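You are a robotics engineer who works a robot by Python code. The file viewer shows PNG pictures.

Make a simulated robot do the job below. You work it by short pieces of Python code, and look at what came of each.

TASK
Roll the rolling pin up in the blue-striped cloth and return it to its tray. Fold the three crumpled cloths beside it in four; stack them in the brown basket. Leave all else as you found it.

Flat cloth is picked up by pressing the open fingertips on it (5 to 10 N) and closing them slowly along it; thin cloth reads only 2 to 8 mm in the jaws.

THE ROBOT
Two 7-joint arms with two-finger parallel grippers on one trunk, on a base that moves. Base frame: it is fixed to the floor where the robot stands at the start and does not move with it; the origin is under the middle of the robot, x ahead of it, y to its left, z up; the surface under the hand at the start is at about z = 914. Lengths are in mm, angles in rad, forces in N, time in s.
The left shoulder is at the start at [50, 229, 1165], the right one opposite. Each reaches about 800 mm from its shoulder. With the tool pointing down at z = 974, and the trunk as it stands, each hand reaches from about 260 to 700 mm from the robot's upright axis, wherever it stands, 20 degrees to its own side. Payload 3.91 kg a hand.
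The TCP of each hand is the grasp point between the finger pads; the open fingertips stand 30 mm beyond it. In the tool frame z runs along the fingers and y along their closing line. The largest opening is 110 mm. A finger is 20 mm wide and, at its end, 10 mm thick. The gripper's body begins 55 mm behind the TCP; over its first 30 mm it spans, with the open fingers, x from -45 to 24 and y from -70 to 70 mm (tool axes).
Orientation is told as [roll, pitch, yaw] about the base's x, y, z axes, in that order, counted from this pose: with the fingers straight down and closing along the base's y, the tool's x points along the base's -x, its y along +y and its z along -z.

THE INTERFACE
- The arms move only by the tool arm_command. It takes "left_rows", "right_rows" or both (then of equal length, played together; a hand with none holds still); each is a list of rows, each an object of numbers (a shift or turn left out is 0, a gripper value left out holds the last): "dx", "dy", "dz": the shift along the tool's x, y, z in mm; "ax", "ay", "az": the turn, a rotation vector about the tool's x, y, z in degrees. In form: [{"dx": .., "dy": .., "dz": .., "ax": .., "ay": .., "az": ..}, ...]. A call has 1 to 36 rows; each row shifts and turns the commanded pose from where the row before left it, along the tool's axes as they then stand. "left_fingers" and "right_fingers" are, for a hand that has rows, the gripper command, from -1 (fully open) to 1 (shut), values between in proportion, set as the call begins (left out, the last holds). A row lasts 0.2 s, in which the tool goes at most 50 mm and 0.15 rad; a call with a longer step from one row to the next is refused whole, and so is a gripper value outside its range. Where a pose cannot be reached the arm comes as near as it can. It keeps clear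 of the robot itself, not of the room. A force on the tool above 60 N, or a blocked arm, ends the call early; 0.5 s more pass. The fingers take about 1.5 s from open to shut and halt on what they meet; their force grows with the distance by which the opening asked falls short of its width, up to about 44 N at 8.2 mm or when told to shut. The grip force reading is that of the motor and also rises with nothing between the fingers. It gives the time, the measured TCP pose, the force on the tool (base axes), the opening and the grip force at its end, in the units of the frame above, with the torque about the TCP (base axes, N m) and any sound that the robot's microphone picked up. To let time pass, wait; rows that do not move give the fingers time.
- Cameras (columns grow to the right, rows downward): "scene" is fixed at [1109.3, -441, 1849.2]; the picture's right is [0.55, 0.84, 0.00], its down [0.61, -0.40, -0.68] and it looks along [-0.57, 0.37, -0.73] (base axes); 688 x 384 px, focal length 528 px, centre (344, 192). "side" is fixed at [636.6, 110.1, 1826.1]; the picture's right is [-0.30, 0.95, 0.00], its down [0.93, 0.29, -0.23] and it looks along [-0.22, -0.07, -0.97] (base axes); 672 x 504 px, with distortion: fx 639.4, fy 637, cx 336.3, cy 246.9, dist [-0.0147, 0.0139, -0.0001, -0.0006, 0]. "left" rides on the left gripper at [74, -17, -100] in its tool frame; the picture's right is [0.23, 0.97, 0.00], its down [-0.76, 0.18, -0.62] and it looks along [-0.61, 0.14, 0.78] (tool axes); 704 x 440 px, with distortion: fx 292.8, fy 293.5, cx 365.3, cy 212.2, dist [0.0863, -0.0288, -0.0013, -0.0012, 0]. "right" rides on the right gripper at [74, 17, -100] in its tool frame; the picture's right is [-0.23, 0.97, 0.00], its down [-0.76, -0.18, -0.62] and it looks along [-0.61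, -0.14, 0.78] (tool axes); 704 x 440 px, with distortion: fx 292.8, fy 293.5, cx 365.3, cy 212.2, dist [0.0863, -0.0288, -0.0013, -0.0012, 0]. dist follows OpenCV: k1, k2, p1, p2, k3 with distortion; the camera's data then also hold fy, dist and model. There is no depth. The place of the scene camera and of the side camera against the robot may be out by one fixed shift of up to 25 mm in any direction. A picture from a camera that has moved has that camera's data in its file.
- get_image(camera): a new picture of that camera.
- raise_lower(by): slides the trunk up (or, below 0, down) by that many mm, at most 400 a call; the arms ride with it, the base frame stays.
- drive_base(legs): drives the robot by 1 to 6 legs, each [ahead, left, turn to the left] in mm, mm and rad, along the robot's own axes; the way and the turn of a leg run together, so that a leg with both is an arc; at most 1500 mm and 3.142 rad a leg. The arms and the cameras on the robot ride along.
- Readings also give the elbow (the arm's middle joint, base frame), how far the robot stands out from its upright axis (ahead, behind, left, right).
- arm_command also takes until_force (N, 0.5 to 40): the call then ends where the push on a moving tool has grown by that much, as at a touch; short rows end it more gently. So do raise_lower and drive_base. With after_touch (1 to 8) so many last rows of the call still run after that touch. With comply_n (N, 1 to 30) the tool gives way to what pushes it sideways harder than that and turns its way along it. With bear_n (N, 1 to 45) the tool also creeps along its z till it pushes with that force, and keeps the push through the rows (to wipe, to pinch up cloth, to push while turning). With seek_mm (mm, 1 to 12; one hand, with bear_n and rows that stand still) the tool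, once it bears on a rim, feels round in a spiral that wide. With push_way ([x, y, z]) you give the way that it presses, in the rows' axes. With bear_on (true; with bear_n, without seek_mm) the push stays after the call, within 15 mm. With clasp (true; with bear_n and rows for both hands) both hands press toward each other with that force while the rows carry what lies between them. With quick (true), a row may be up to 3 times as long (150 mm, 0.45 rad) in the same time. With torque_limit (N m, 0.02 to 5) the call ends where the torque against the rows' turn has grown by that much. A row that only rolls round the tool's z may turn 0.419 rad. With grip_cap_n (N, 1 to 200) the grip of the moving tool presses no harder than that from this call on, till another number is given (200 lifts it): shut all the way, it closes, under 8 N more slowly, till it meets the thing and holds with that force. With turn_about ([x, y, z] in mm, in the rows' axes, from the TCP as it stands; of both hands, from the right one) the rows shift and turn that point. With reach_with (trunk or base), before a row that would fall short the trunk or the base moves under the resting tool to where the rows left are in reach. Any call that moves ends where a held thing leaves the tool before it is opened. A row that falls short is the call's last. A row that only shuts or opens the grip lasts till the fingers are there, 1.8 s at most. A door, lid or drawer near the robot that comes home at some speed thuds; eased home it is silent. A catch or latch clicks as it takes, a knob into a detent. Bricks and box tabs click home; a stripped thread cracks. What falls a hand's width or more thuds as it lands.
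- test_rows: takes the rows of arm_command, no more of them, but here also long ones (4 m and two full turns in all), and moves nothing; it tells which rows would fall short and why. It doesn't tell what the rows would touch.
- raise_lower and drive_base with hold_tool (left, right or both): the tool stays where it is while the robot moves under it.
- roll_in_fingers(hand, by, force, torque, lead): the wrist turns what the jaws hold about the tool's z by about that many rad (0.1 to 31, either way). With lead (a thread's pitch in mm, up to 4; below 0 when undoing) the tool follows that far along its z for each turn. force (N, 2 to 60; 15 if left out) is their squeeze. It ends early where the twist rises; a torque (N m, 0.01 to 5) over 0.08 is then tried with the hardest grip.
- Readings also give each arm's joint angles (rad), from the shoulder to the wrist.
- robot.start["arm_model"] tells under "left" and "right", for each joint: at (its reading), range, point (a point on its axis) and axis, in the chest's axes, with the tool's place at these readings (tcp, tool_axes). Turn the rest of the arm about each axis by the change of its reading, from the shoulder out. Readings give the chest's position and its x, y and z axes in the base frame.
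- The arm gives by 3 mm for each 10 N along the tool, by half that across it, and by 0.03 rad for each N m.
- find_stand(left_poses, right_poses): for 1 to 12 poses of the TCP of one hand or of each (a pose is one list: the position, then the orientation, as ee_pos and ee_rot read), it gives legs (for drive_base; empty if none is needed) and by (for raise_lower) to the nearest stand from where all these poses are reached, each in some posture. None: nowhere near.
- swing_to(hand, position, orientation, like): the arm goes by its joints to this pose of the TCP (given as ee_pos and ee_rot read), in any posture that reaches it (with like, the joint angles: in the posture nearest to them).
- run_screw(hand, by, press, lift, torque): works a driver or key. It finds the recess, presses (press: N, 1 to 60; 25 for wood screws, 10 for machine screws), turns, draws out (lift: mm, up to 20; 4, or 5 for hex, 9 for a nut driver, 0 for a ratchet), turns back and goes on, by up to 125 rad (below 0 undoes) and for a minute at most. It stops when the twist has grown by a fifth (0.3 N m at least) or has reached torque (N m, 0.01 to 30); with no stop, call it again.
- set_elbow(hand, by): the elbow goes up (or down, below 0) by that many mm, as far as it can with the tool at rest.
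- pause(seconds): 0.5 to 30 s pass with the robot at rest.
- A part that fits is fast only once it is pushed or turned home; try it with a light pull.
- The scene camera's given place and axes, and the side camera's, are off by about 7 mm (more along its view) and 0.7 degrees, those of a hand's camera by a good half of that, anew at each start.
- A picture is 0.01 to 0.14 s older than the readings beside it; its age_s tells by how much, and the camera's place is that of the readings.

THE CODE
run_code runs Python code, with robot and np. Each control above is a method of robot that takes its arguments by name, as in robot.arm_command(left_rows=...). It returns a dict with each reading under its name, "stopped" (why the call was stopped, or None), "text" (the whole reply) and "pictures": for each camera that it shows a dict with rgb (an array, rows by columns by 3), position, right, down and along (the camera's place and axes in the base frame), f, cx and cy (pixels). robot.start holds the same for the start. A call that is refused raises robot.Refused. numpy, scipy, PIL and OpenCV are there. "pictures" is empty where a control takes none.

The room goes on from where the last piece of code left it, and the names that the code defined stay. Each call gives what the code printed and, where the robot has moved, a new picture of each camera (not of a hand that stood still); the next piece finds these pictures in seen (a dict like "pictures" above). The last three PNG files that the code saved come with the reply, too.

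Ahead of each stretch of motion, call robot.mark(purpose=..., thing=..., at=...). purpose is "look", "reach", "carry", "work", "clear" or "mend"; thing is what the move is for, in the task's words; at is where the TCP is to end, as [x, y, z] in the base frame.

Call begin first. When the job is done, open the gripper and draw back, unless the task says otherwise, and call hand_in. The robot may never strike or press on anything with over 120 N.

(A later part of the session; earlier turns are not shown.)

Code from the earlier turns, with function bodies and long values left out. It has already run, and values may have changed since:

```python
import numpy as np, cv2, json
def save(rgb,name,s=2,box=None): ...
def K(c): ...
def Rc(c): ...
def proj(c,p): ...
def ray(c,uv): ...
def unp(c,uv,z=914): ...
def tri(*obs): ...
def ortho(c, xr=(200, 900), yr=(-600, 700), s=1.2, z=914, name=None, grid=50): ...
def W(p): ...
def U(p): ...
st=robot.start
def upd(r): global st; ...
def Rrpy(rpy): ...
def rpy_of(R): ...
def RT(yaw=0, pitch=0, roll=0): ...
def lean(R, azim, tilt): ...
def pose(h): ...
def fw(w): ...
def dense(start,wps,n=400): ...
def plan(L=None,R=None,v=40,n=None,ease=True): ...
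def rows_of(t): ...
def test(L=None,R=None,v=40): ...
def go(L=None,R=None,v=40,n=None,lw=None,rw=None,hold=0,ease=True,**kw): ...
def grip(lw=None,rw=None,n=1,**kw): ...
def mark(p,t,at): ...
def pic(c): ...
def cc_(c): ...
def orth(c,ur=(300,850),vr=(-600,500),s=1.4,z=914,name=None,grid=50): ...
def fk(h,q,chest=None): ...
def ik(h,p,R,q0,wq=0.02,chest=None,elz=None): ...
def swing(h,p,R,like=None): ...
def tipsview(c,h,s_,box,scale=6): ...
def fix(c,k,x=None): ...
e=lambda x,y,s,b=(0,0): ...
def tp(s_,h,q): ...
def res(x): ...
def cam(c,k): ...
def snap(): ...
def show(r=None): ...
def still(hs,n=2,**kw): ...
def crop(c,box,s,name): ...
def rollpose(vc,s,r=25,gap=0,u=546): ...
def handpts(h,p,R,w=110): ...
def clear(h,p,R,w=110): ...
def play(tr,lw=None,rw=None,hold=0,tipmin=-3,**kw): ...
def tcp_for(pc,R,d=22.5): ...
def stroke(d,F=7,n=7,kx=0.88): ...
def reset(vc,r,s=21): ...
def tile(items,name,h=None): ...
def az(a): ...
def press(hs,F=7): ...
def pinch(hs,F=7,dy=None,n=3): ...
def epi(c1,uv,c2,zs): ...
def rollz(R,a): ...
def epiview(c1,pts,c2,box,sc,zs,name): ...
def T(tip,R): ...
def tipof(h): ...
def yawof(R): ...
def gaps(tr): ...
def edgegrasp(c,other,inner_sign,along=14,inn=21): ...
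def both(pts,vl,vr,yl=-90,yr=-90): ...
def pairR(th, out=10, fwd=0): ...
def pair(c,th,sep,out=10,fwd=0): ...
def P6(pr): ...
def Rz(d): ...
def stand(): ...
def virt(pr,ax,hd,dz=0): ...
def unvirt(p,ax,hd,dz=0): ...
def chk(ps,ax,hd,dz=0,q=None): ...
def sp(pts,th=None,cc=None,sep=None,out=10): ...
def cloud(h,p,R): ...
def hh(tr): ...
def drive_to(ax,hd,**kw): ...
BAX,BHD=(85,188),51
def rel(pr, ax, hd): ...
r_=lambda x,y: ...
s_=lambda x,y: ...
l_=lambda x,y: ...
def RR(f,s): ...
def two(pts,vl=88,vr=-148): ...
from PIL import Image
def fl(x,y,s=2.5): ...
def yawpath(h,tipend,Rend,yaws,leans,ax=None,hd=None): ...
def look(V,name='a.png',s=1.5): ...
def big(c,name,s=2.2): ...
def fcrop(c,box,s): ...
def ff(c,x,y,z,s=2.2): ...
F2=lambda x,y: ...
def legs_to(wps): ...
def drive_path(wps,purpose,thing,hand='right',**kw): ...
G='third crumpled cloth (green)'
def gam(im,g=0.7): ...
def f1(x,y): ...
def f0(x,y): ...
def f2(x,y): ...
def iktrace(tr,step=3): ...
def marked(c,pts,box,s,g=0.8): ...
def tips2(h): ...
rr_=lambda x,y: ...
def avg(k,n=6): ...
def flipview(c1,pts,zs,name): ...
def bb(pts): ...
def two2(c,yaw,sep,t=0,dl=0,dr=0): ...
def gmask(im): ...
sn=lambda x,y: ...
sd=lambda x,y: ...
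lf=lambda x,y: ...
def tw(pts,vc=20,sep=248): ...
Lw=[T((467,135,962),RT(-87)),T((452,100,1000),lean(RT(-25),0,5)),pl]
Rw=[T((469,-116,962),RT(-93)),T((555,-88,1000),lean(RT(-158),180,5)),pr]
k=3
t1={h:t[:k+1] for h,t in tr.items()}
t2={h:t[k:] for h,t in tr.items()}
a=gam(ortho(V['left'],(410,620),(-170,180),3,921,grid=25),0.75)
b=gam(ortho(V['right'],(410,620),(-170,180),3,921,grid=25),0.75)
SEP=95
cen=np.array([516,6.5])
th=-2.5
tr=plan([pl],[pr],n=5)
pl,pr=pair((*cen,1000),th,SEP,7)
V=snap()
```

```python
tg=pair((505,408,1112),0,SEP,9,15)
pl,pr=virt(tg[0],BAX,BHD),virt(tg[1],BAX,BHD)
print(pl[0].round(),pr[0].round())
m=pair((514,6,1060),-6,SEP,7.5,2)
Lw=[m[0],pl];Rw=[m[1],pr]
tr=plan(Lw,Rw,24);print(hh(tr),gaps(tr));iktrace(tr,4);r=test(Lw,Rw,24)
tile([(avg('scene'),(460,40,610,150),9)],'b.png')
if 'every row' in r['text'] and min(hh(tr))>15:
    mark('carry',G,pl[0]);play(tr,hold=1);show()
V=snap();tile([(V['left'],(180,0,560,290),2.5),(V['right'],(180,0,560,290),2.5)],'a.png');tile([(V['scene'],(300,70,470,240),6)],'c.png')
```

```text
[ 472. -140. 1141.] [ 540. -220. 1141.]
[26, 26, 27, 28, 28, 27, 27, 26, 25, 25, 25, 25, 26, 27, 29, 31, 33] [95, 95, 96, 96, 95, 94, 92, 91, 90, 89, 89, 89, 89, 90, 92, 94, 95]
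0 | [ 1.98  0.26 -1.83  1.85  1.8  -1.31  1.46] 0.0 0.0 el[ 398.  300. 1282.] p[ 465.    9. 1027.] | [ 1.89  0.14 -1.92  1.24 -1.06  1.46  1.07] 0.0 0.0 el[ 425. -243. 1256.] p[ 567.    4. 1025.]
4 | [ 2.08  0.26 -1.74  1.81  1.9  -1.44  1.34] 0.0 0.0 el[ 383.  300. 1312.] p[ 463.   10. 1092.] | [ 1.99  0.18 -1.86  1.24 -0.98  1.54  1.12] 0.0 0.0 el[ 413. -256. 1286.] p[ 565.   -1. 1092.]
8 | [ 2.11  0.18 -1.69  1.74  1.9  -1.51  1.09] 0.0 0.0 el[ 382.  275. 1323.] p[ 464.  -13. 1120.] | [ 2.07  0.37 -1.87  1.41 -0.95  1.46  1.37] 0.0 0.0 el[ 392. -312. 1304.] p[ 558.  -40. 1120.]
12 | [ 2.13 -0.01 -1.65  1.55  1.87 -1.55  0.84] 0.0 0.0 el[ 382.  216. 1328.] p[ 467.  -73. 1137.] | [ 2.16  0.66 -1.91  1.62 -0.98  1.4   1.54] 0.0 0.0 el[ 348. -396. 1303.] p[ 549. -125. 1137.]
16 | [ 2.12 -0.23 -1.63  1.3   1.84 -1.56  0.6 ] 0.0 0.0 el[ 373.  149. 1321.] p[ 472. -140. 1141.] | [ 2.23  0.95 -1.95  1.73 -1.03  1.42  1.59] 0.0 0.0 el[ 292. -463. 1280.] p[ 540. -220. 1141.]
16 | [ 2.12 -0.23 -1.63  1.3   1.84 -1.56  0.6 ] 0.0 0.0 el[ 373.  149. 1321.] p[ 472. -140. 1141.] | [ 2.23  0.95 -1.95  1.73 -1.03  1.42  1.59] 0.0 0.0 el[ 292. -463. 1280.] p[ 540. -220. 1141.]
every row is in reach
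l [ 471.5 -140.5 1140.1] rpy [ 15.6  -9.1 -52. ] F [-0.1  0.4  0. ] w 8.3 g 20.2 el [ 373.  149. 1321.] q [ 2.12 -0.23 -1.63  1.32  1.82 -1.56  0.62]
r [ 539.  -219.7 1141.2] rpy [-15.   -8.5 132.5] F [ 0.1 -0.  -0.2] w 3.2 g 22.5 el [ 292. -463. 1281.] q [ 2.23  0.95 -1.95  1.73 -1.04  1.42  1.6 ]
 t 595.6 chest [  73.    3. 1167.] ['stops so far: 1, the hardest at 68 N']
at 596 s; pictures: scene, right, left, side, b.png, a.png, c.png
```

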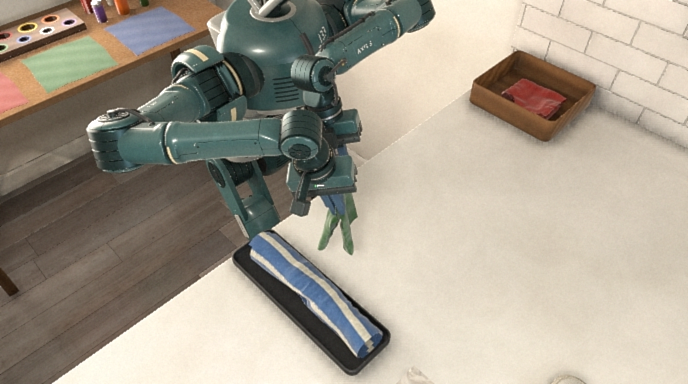

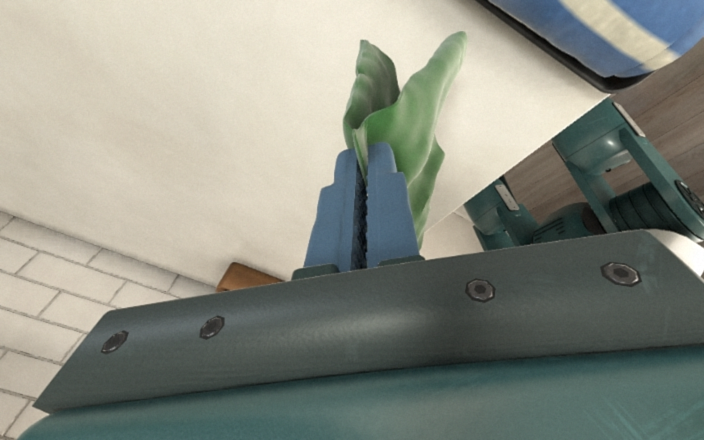

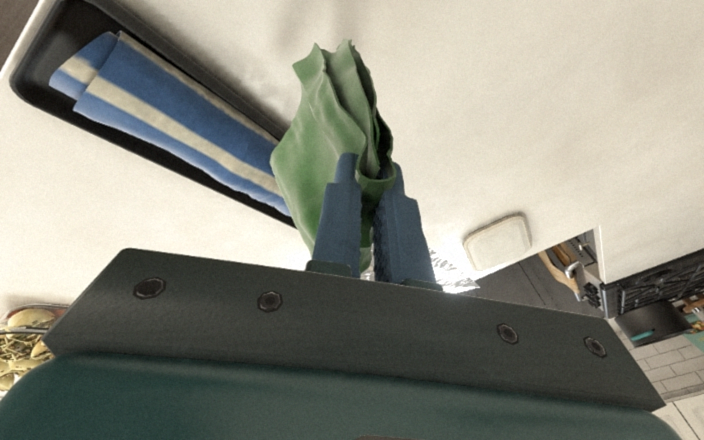

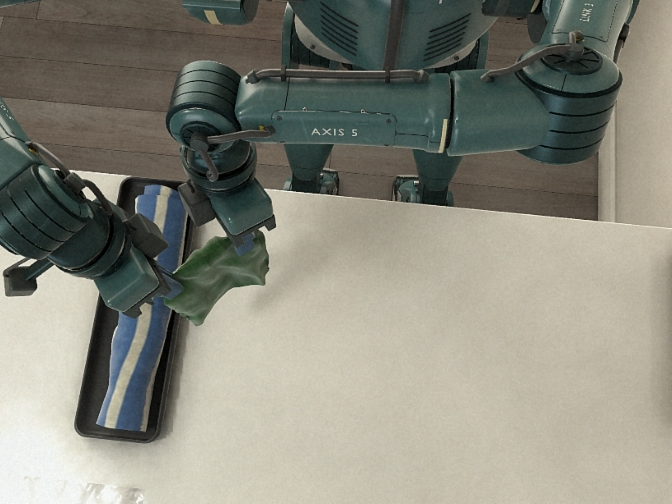

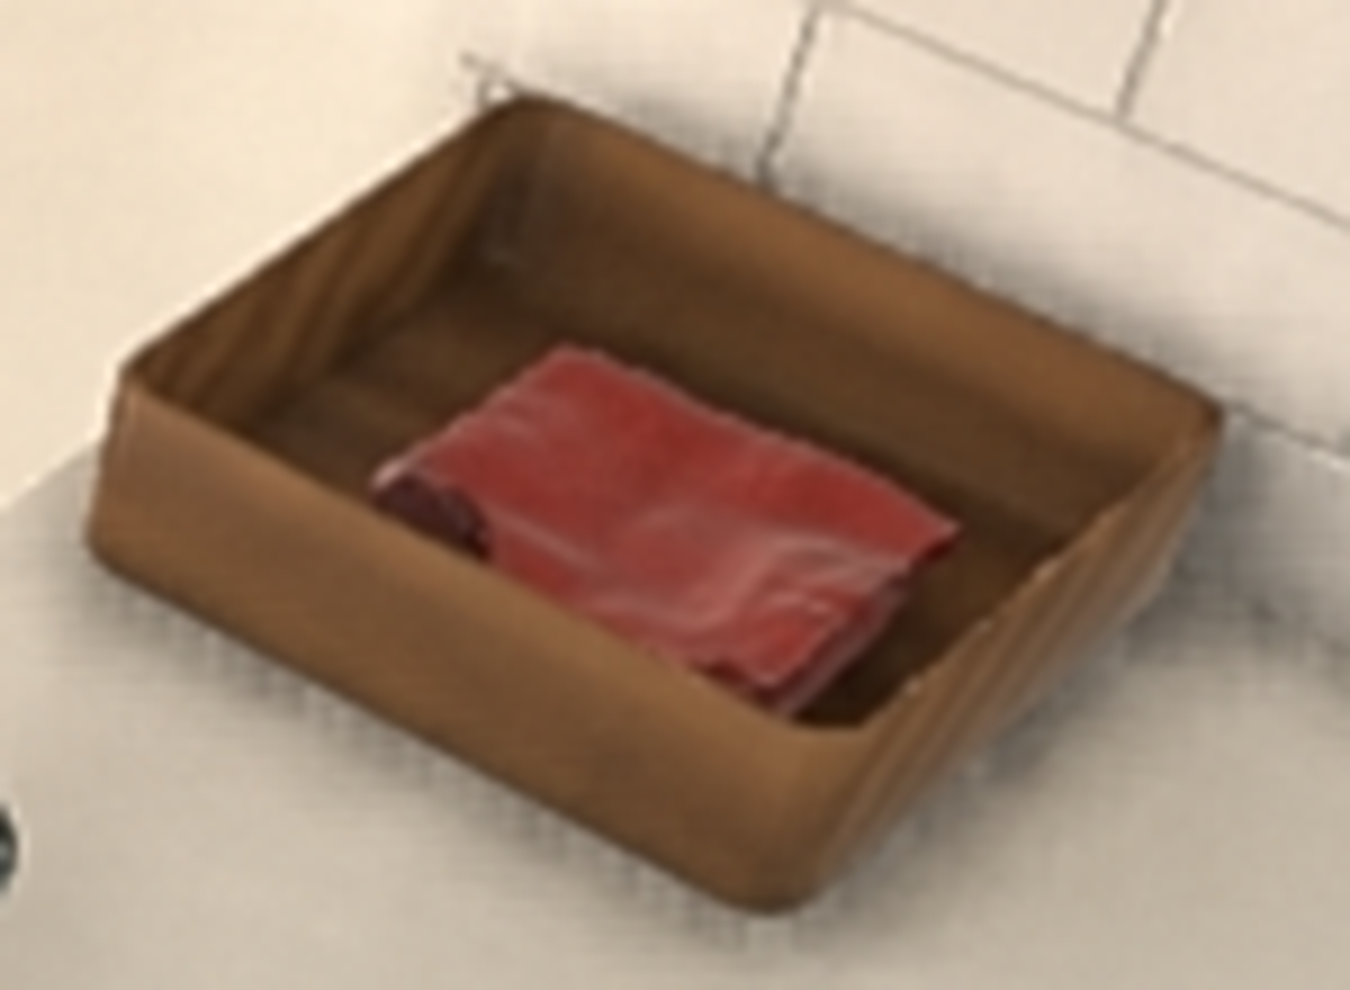

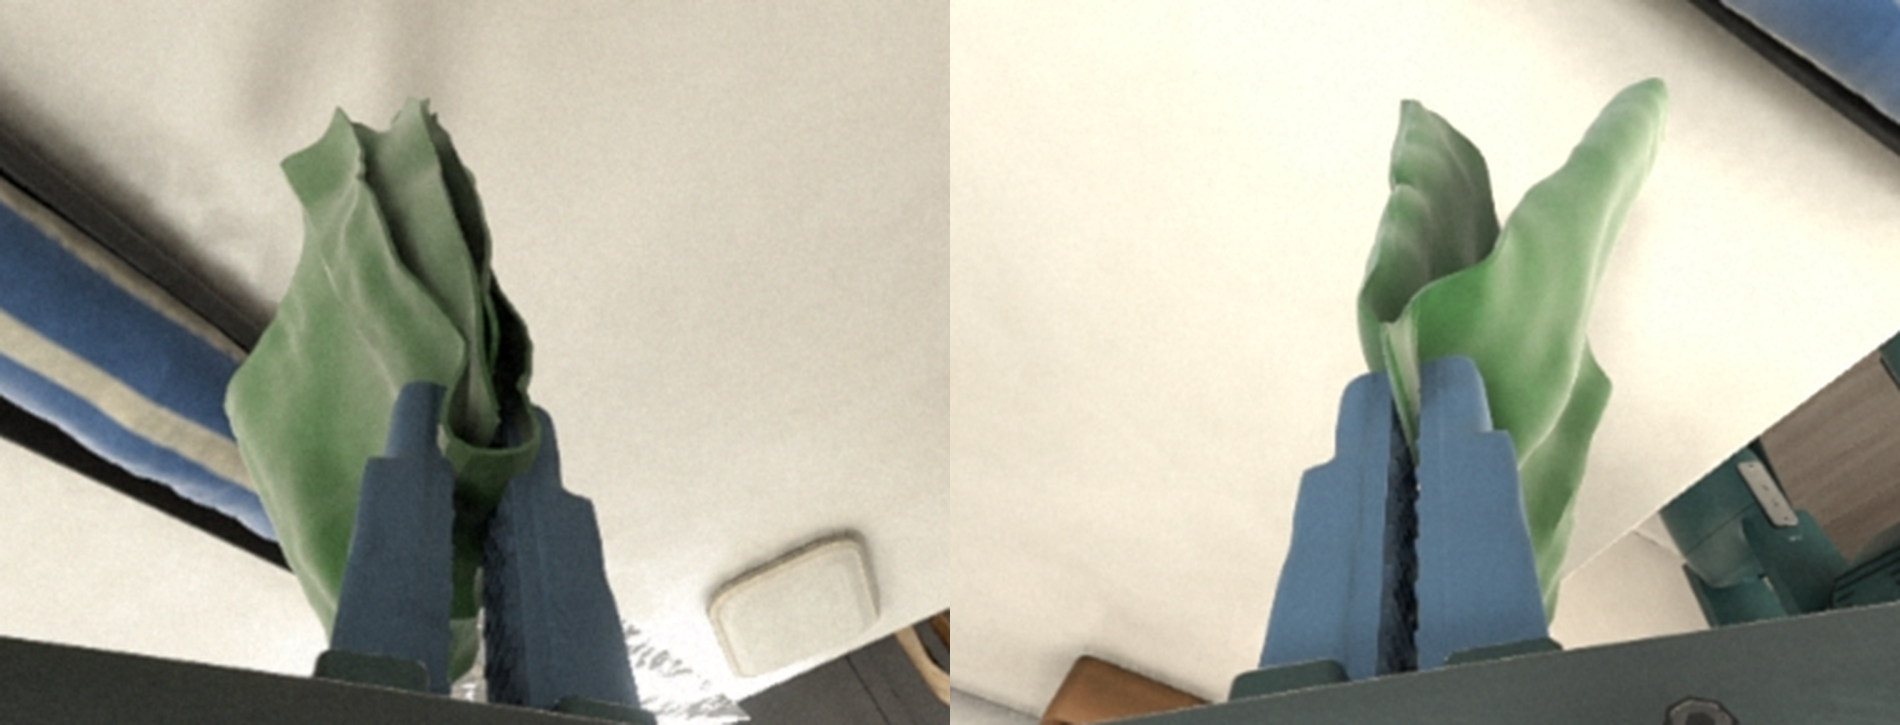

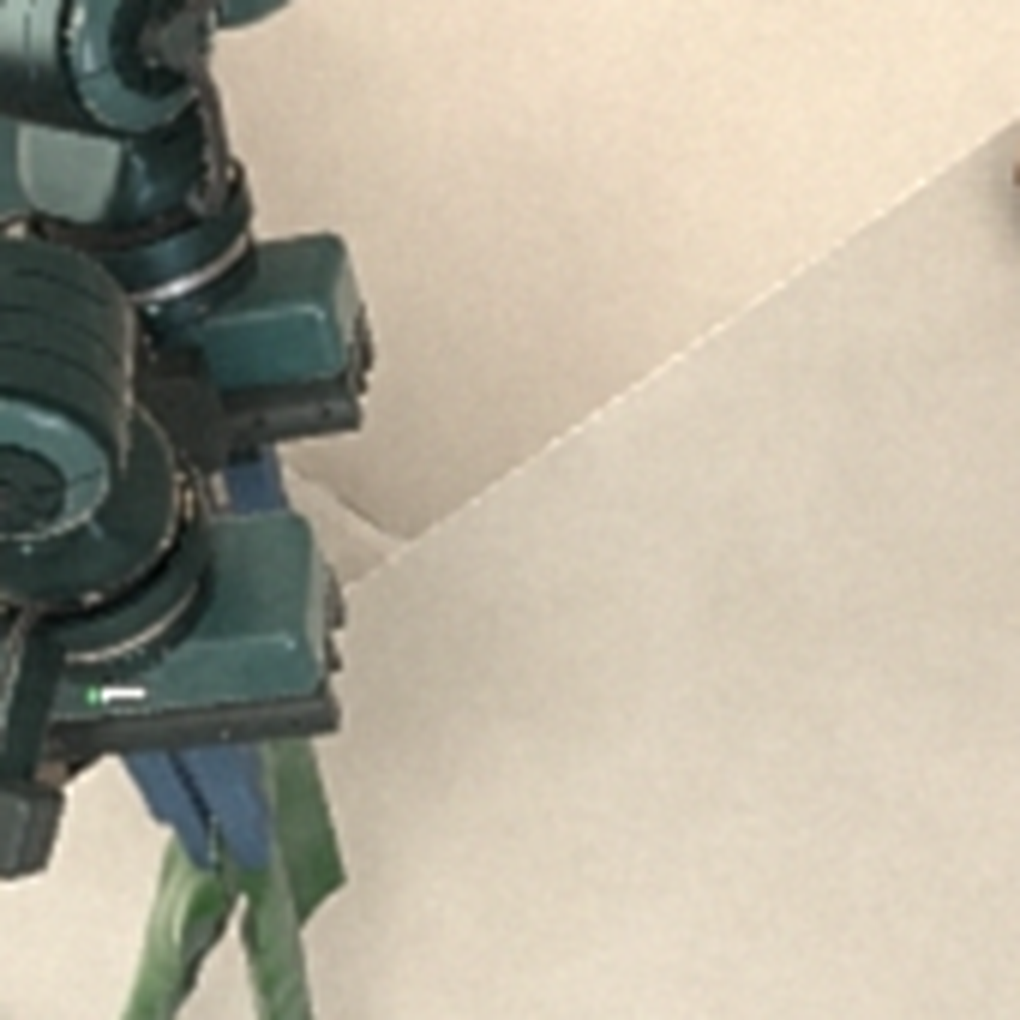

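```python
mark('carry',G,tg[1][0]);drive_to(BAX,BHD);show();print(stand())
V=snap();tile([(V['left'],(150,0,704,290),1.7),(V['right'],(0,0,560,290),1.7)],'a.png');tile([(V['scene'],(430,0,610,160),7)],'b.png')
a=gam(ortho(V['left'],(340,660),(330,730),2.2,950,grid=50),0.75);b=gam(ortho(V['right'],(340,660),(330,730),2.2,950,grid=50),0.75)
Image.fromarray(np.hstack([a,b])).save('c.png')
```

```text
leg [ 95.6 165.7] 0.867
l [ 451.3  398.4 1140. ] rpy [15.6 -9.1 -2.5] F [-0.3 -0.  -0.2] w 8.3 g 19.8 el [ 167.  512. 1321.] q [ 2.12 -0.23 -1.63  1.32  1.82 -1.56  0.62]
r [ 555.6  398.6 1140.8] rpy [ -15.4   -8.5 -178. ] F [-0.3  0.1 -0.6] w 3.2 g 21.9 el [ 580.   50. 1280.] q [ 2.23  0.96 -1.95  1.74 -1.04  1.41  1.6 ]
 t 599.2 chest [  83.  188. 1167.] ['stops so far: 1, the hardest at 68 N']
(array([ 83.29443558, 188.4417337 ,   0.        ]), np.float64(50.802354559340415))
at 600 s; pictures: scene, right, left, side, a.png, b.png, c.png
```

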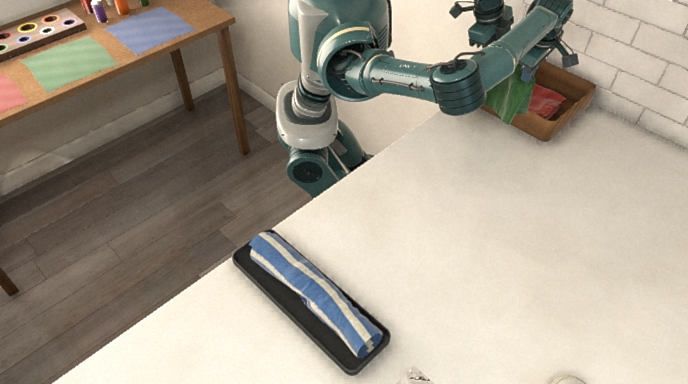

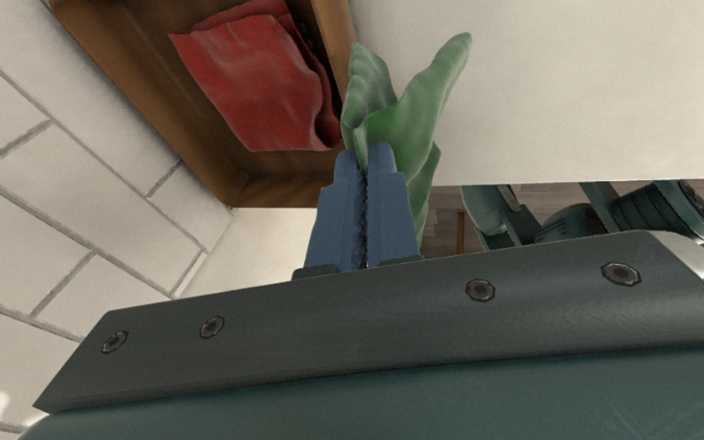

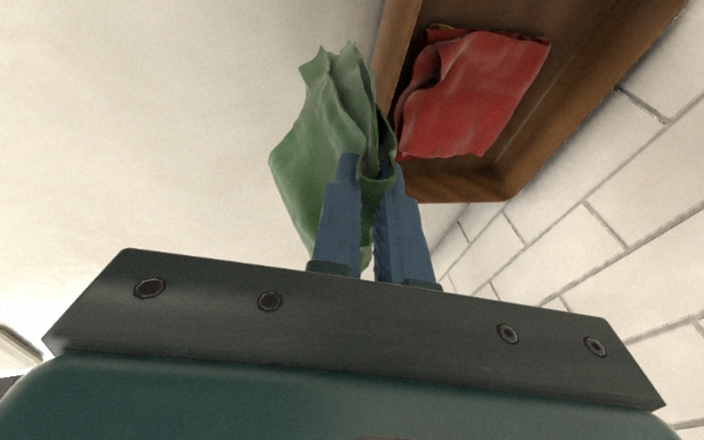

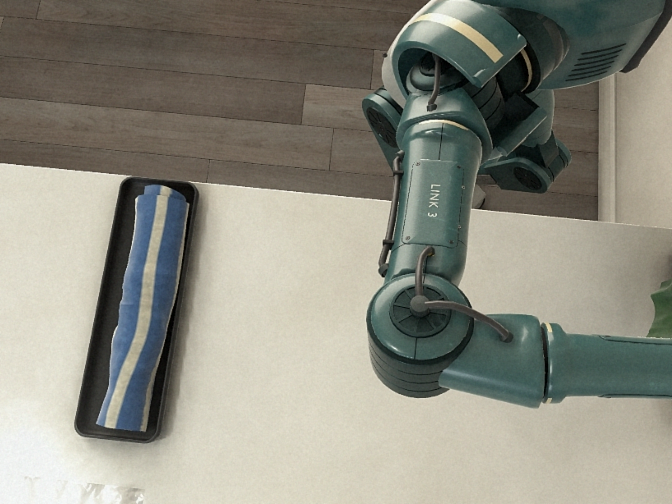

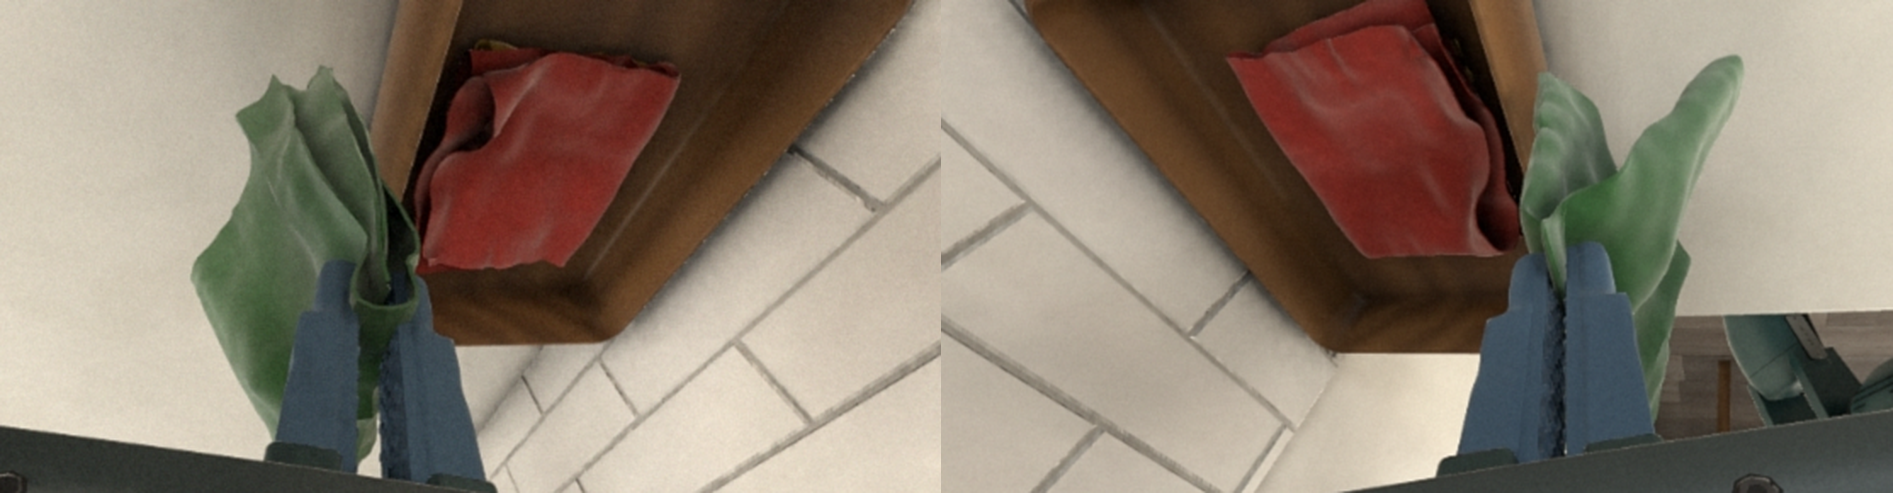

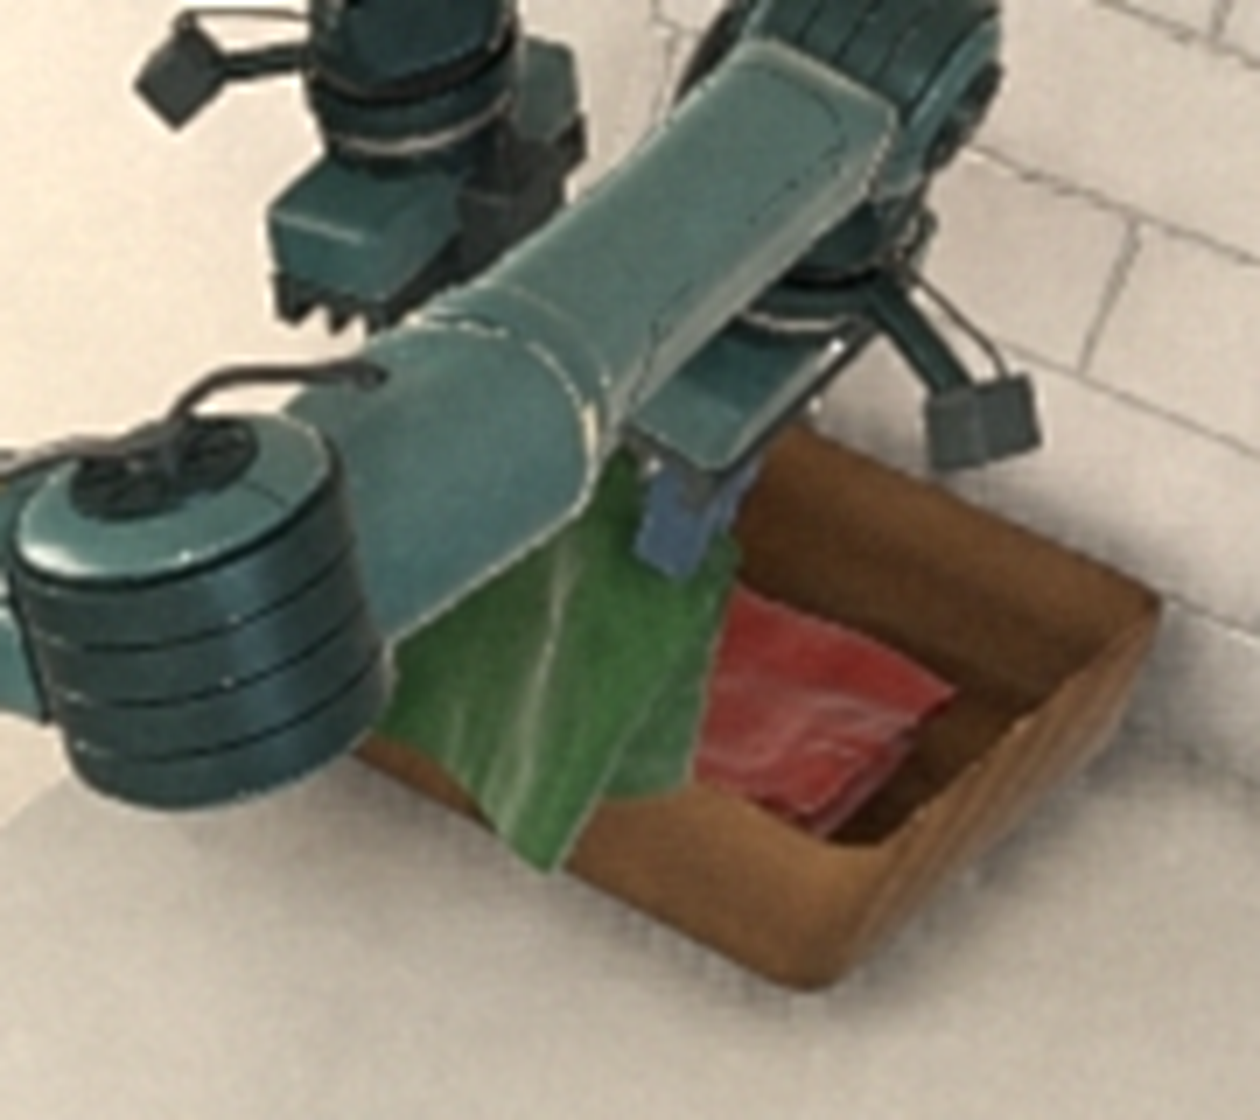

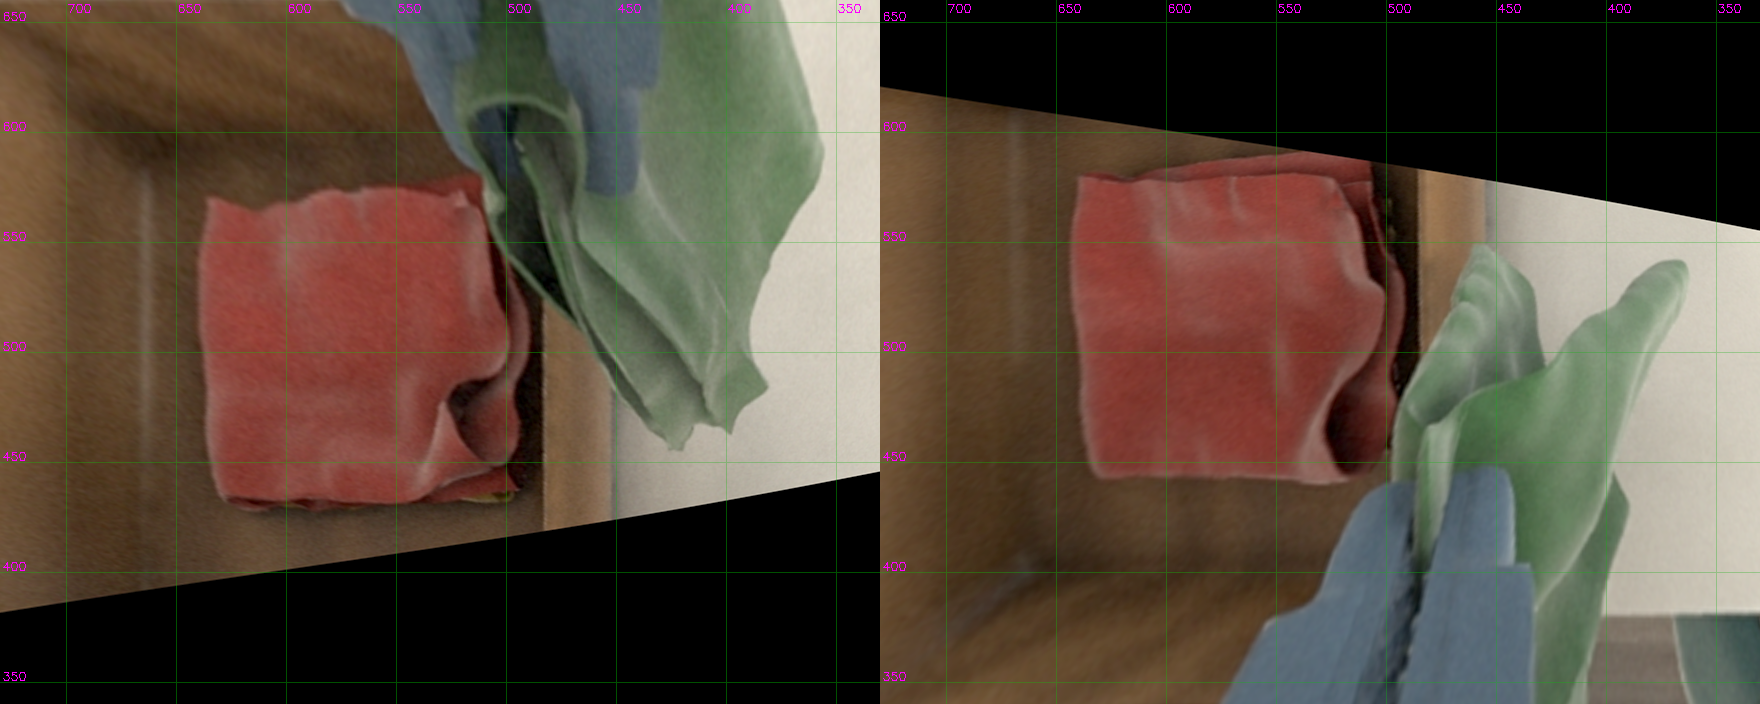

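```python
ps=[pair((508,v,z),0,SEP,9,f) for v,z,f in [(415,1052,15),(438,1028,14),(475,1014,12),(525,1006,10),(572,996,8),(601,983,6),(615,970,4)]]
Lw=[p[0] for p in ps];Rw=[p[1] for p in ps]
tr=plan(Lw,Rw,22);print(hh(tr));iktrace(tr,4);r=test(Lw,Rw,22)
if 'every row' in r['text'] and min(hh(tr))>15:
    mark('carry',G,Lw[-1][0]);play(tr,hold=1);show()
V=snap();tile([(V['left'],(80,0,560,290),2),(V['right'],(140,0,620,290),2)],'a.png');tile([(V['scene'],(460,20,610,150),8)],'b.png')
```

```text
[32, 32, 32, 33, 33, 33, 33, 33, 33, 33, 33, 33, 33, 33, 33, 33, 33]
0 | [ 2.12 -0.23 -1.63  1.32  1.82 -1.56  0.62] 0.0 0.0 el[ 168.  512. 1321.] p[ 451.  398. 1140.] | [ 2.23  0.96 -1.95  1.74 -1.04  1.41  1.6 ] 0.0 0.0 el[ 580.   51. 1280.] p[ 556.  399. 1141.]
4 | [ 2.02 -0.23 -1.72  1.37  1.75 -1.46  0.66] 0.0 0.0 el[ 177.  524. 1293.] p[ 456.  408. 1079.] | [ 2.12  0.96 -2.    1.77 -1.11  1.28  1.58] 0.0 0.0 el[ 587.   59. 1261.] p[ 560.  408. 1079.]
8 | [ 1.92 -0.09 -1.79  1.38  1.7  -1.37  0.54] 0.0 0.0 el[ 157.  567. 1267.] p[ 456.  478. 1041.] | [ 1.98  0.71 -2.    1.53 -1.1   1.24  1.56] 0.0 0.0 el[ 584.  141. 1258.] p[ 560.  478. 1041.]
12 | [ 1.84  0.03 -1.81  1.26  1.71 -1.34  0.32] 0.0 0.0 el[ 135.  598. 1245.] p[ 456.  557. 1028.] | [ 1.86  0.41 -1.96  1.11 -1.04  1.32  1.47] 0.0 0.0 el[ 554.  233. 1242.] p[ 560.  557. 1028.]
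16 | [ 1.75  0.08 -1.8   1.11  1.74 -1.31  0.12] 0.0 0.0 el[ 127.  613. 1216.] p[ 456.  613. 1000.] | [ 1.71  0.09 -1.95  0.56 -1.02  1.47  1.29] 0.1 0.0 el[ 496.  315. 1202.] p[ 560.  613. 1000.]
16 | [ 1.75  0.08 -1.8   1.11  1.74 -1.31  0.12] 0.0 0.0 el[ 127.  613. 1216.] p[ 456.  613. 1000.] | [ 1.71  0.09 -1.95  0.56 -1.02  1.47  1.29] 0.0 0.0 el[ 496.  315. 1202.] p[ 560.  613. 1000.]
every row is in reach
l [ 455.8  612.9 1000.1] rpy [ 4.3 -8.9 -0.9] F [-0.3  0.1  0. ] w 8.3 g 20.0 el [ 128.  613. 1216.] q [ 1.74  0.08 -1.8   1.11  1.73 -1.31  0.12]
r [ 560.5  612.1 1000.4] rpy [  -4.1   -8.9 -179.4] F [-0.3 -0.   0. ] w 3.2 g 22.0 el [ 497.  314. 1203.] q [ 1.71  0.1  -1.96  0.57 -1.01  1.47  1.3 ]
 t 604.7 chest [  83.  188. 1167.] ['stops so far: 1, the hardest at 68 N']
at 605 s; pictures: scene, right, left, side, a.png, b.png
```

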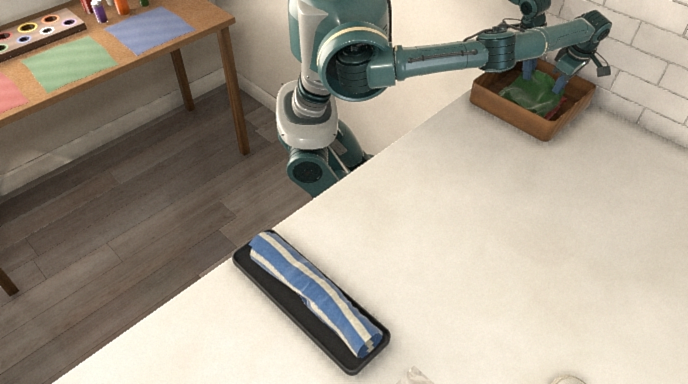

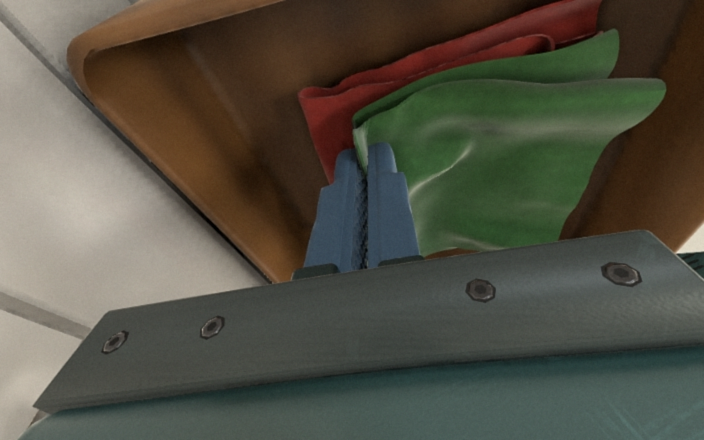

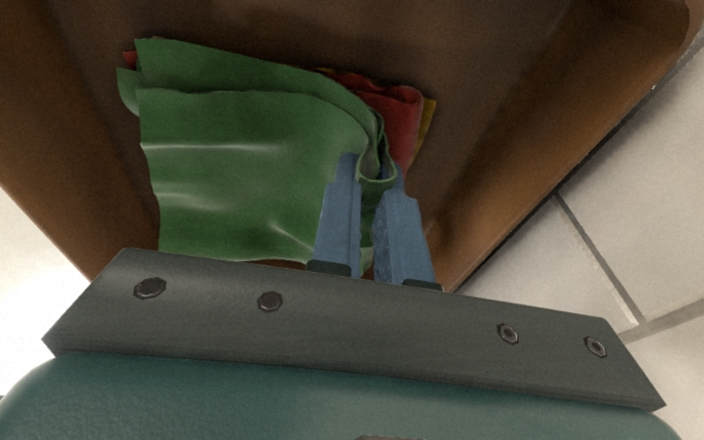

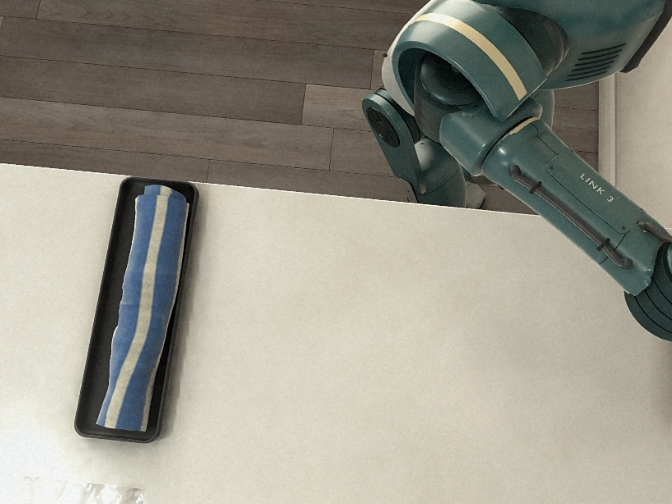

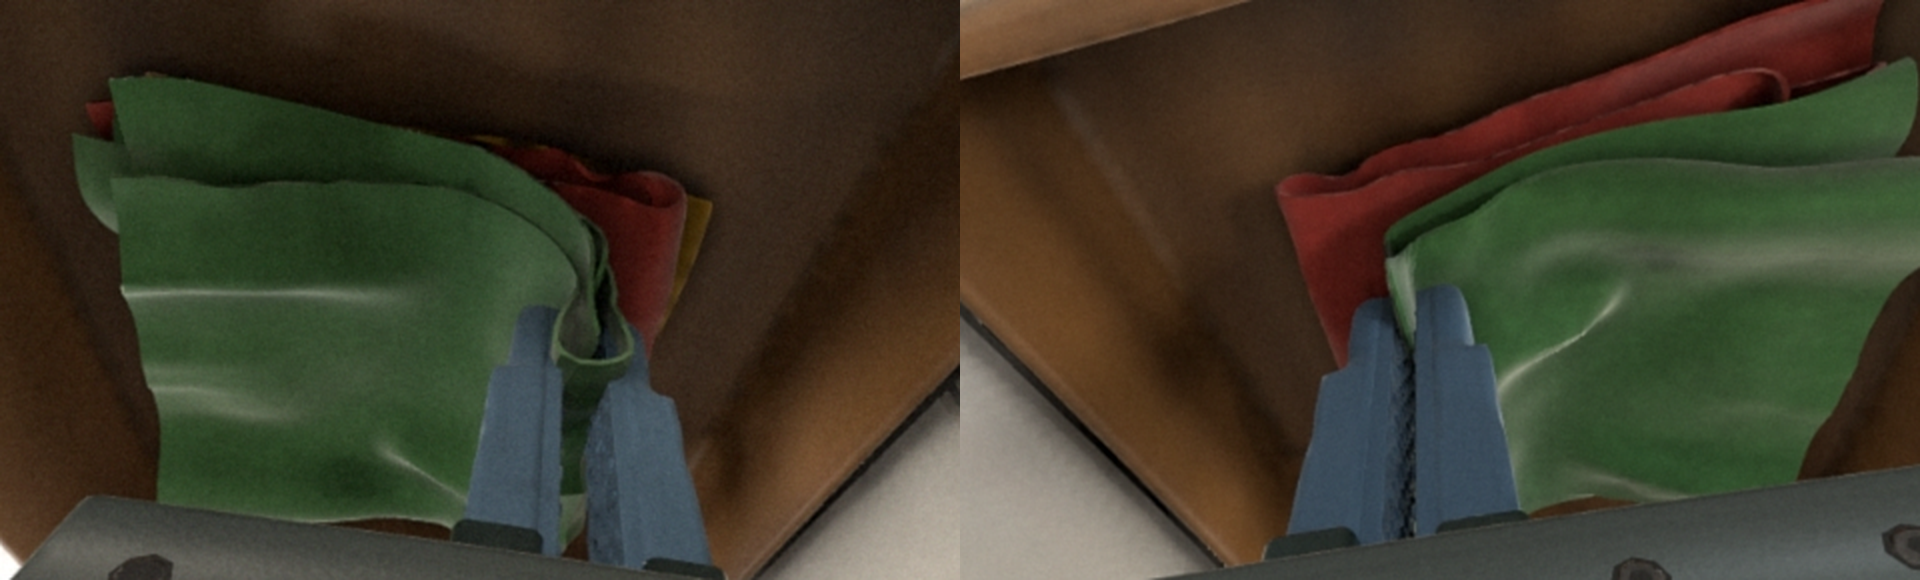

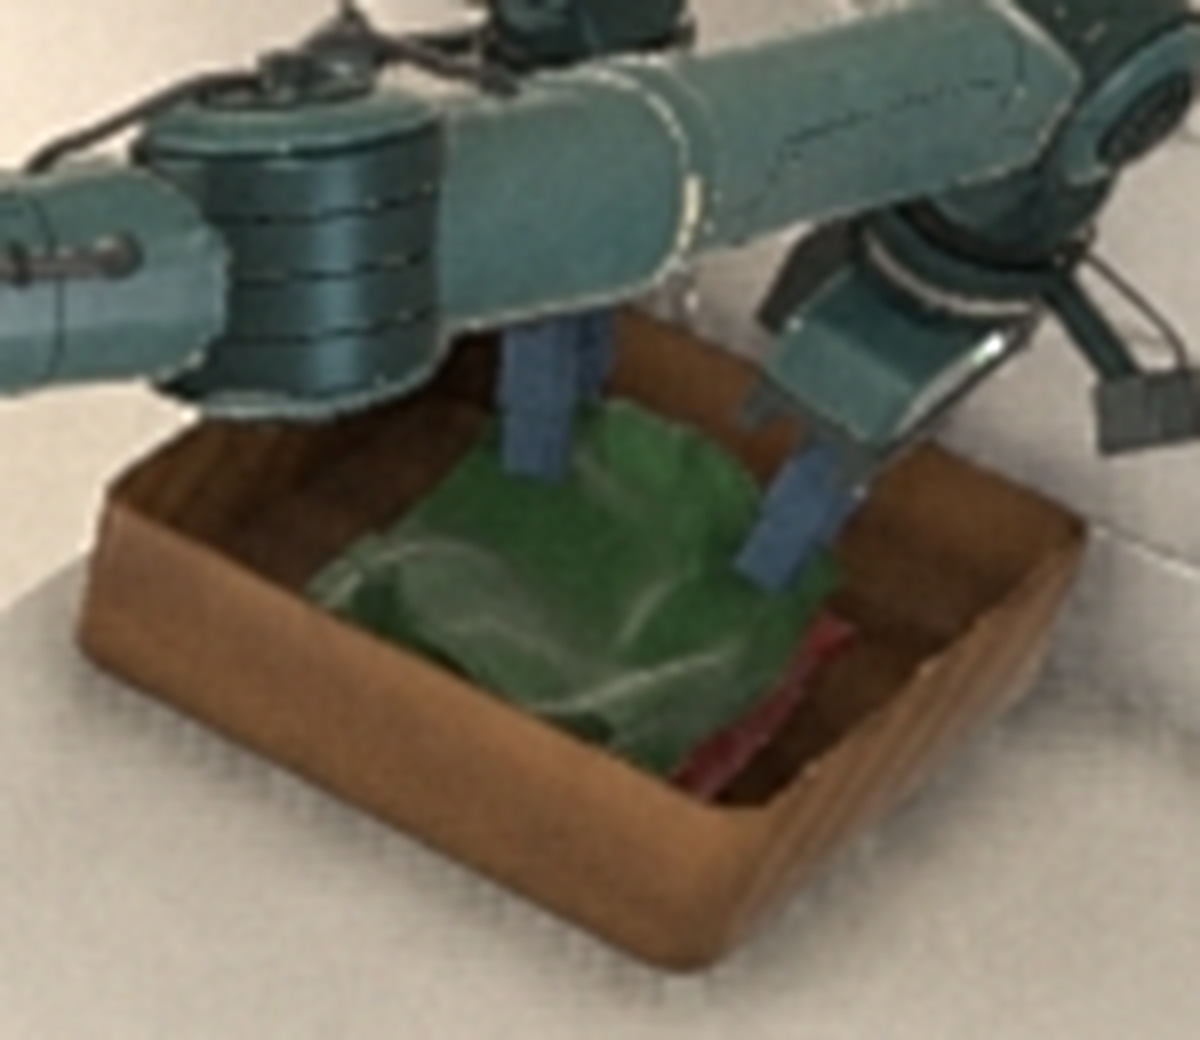

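```python
up=pair((508,606,1045),0,112,9,6)
mark('clear',G,up[0][0]);grip(lw=64,rw=64)
m=pair((508,614,1000),0,SEP+4,9,4)
go([m[0],up[0]],[m[1],up[1]],v=24,hold=1);show()
V=snap();tile([(V['left'],(140,0,580,290),2.1),(V['right'],(140,0,580,290),2.1)],'a.png');tile([(V['scene'],(460,20,610,150),8)],'b.png')
a=gam(ortho(V['left'],(380,640),(450,710),3.2,955,grid=50),0.7);b=gam(ortho(V['right'],(380,640),(450,710),3.2,955,grid=50),0.7)
Image.fromarray(np.hstack([a,b])).save('c.png')
```

```text
l [ 446.9  603.3 1074. ] rpy [ 5.8 -9.  -0.6] F [-0.3  0.3 -0.2] w 63.8 g 0.0 el [ 117.  608. 1257.] q [ 1.88  0.1  -1.75  1.15  1.79 -1.42  0.15]
r [ 569.   603.2 1074.5] rpy [  -5.7   -9.1 -179.2] F [-0.3 -0.  -0.5] w 64.2 g 0.1 el [ 501.  301. 1239.] q [ 1.83  0.13 -1.92  0.58 -0.99  1.57  1.3 ]
 t 608.0 chest [  83.  188. 1166.] ['stops so far: 1, the hardest at 68 N']
at 608 s; pictures: scene, right, left, side, a.png, b.png, c.png
```

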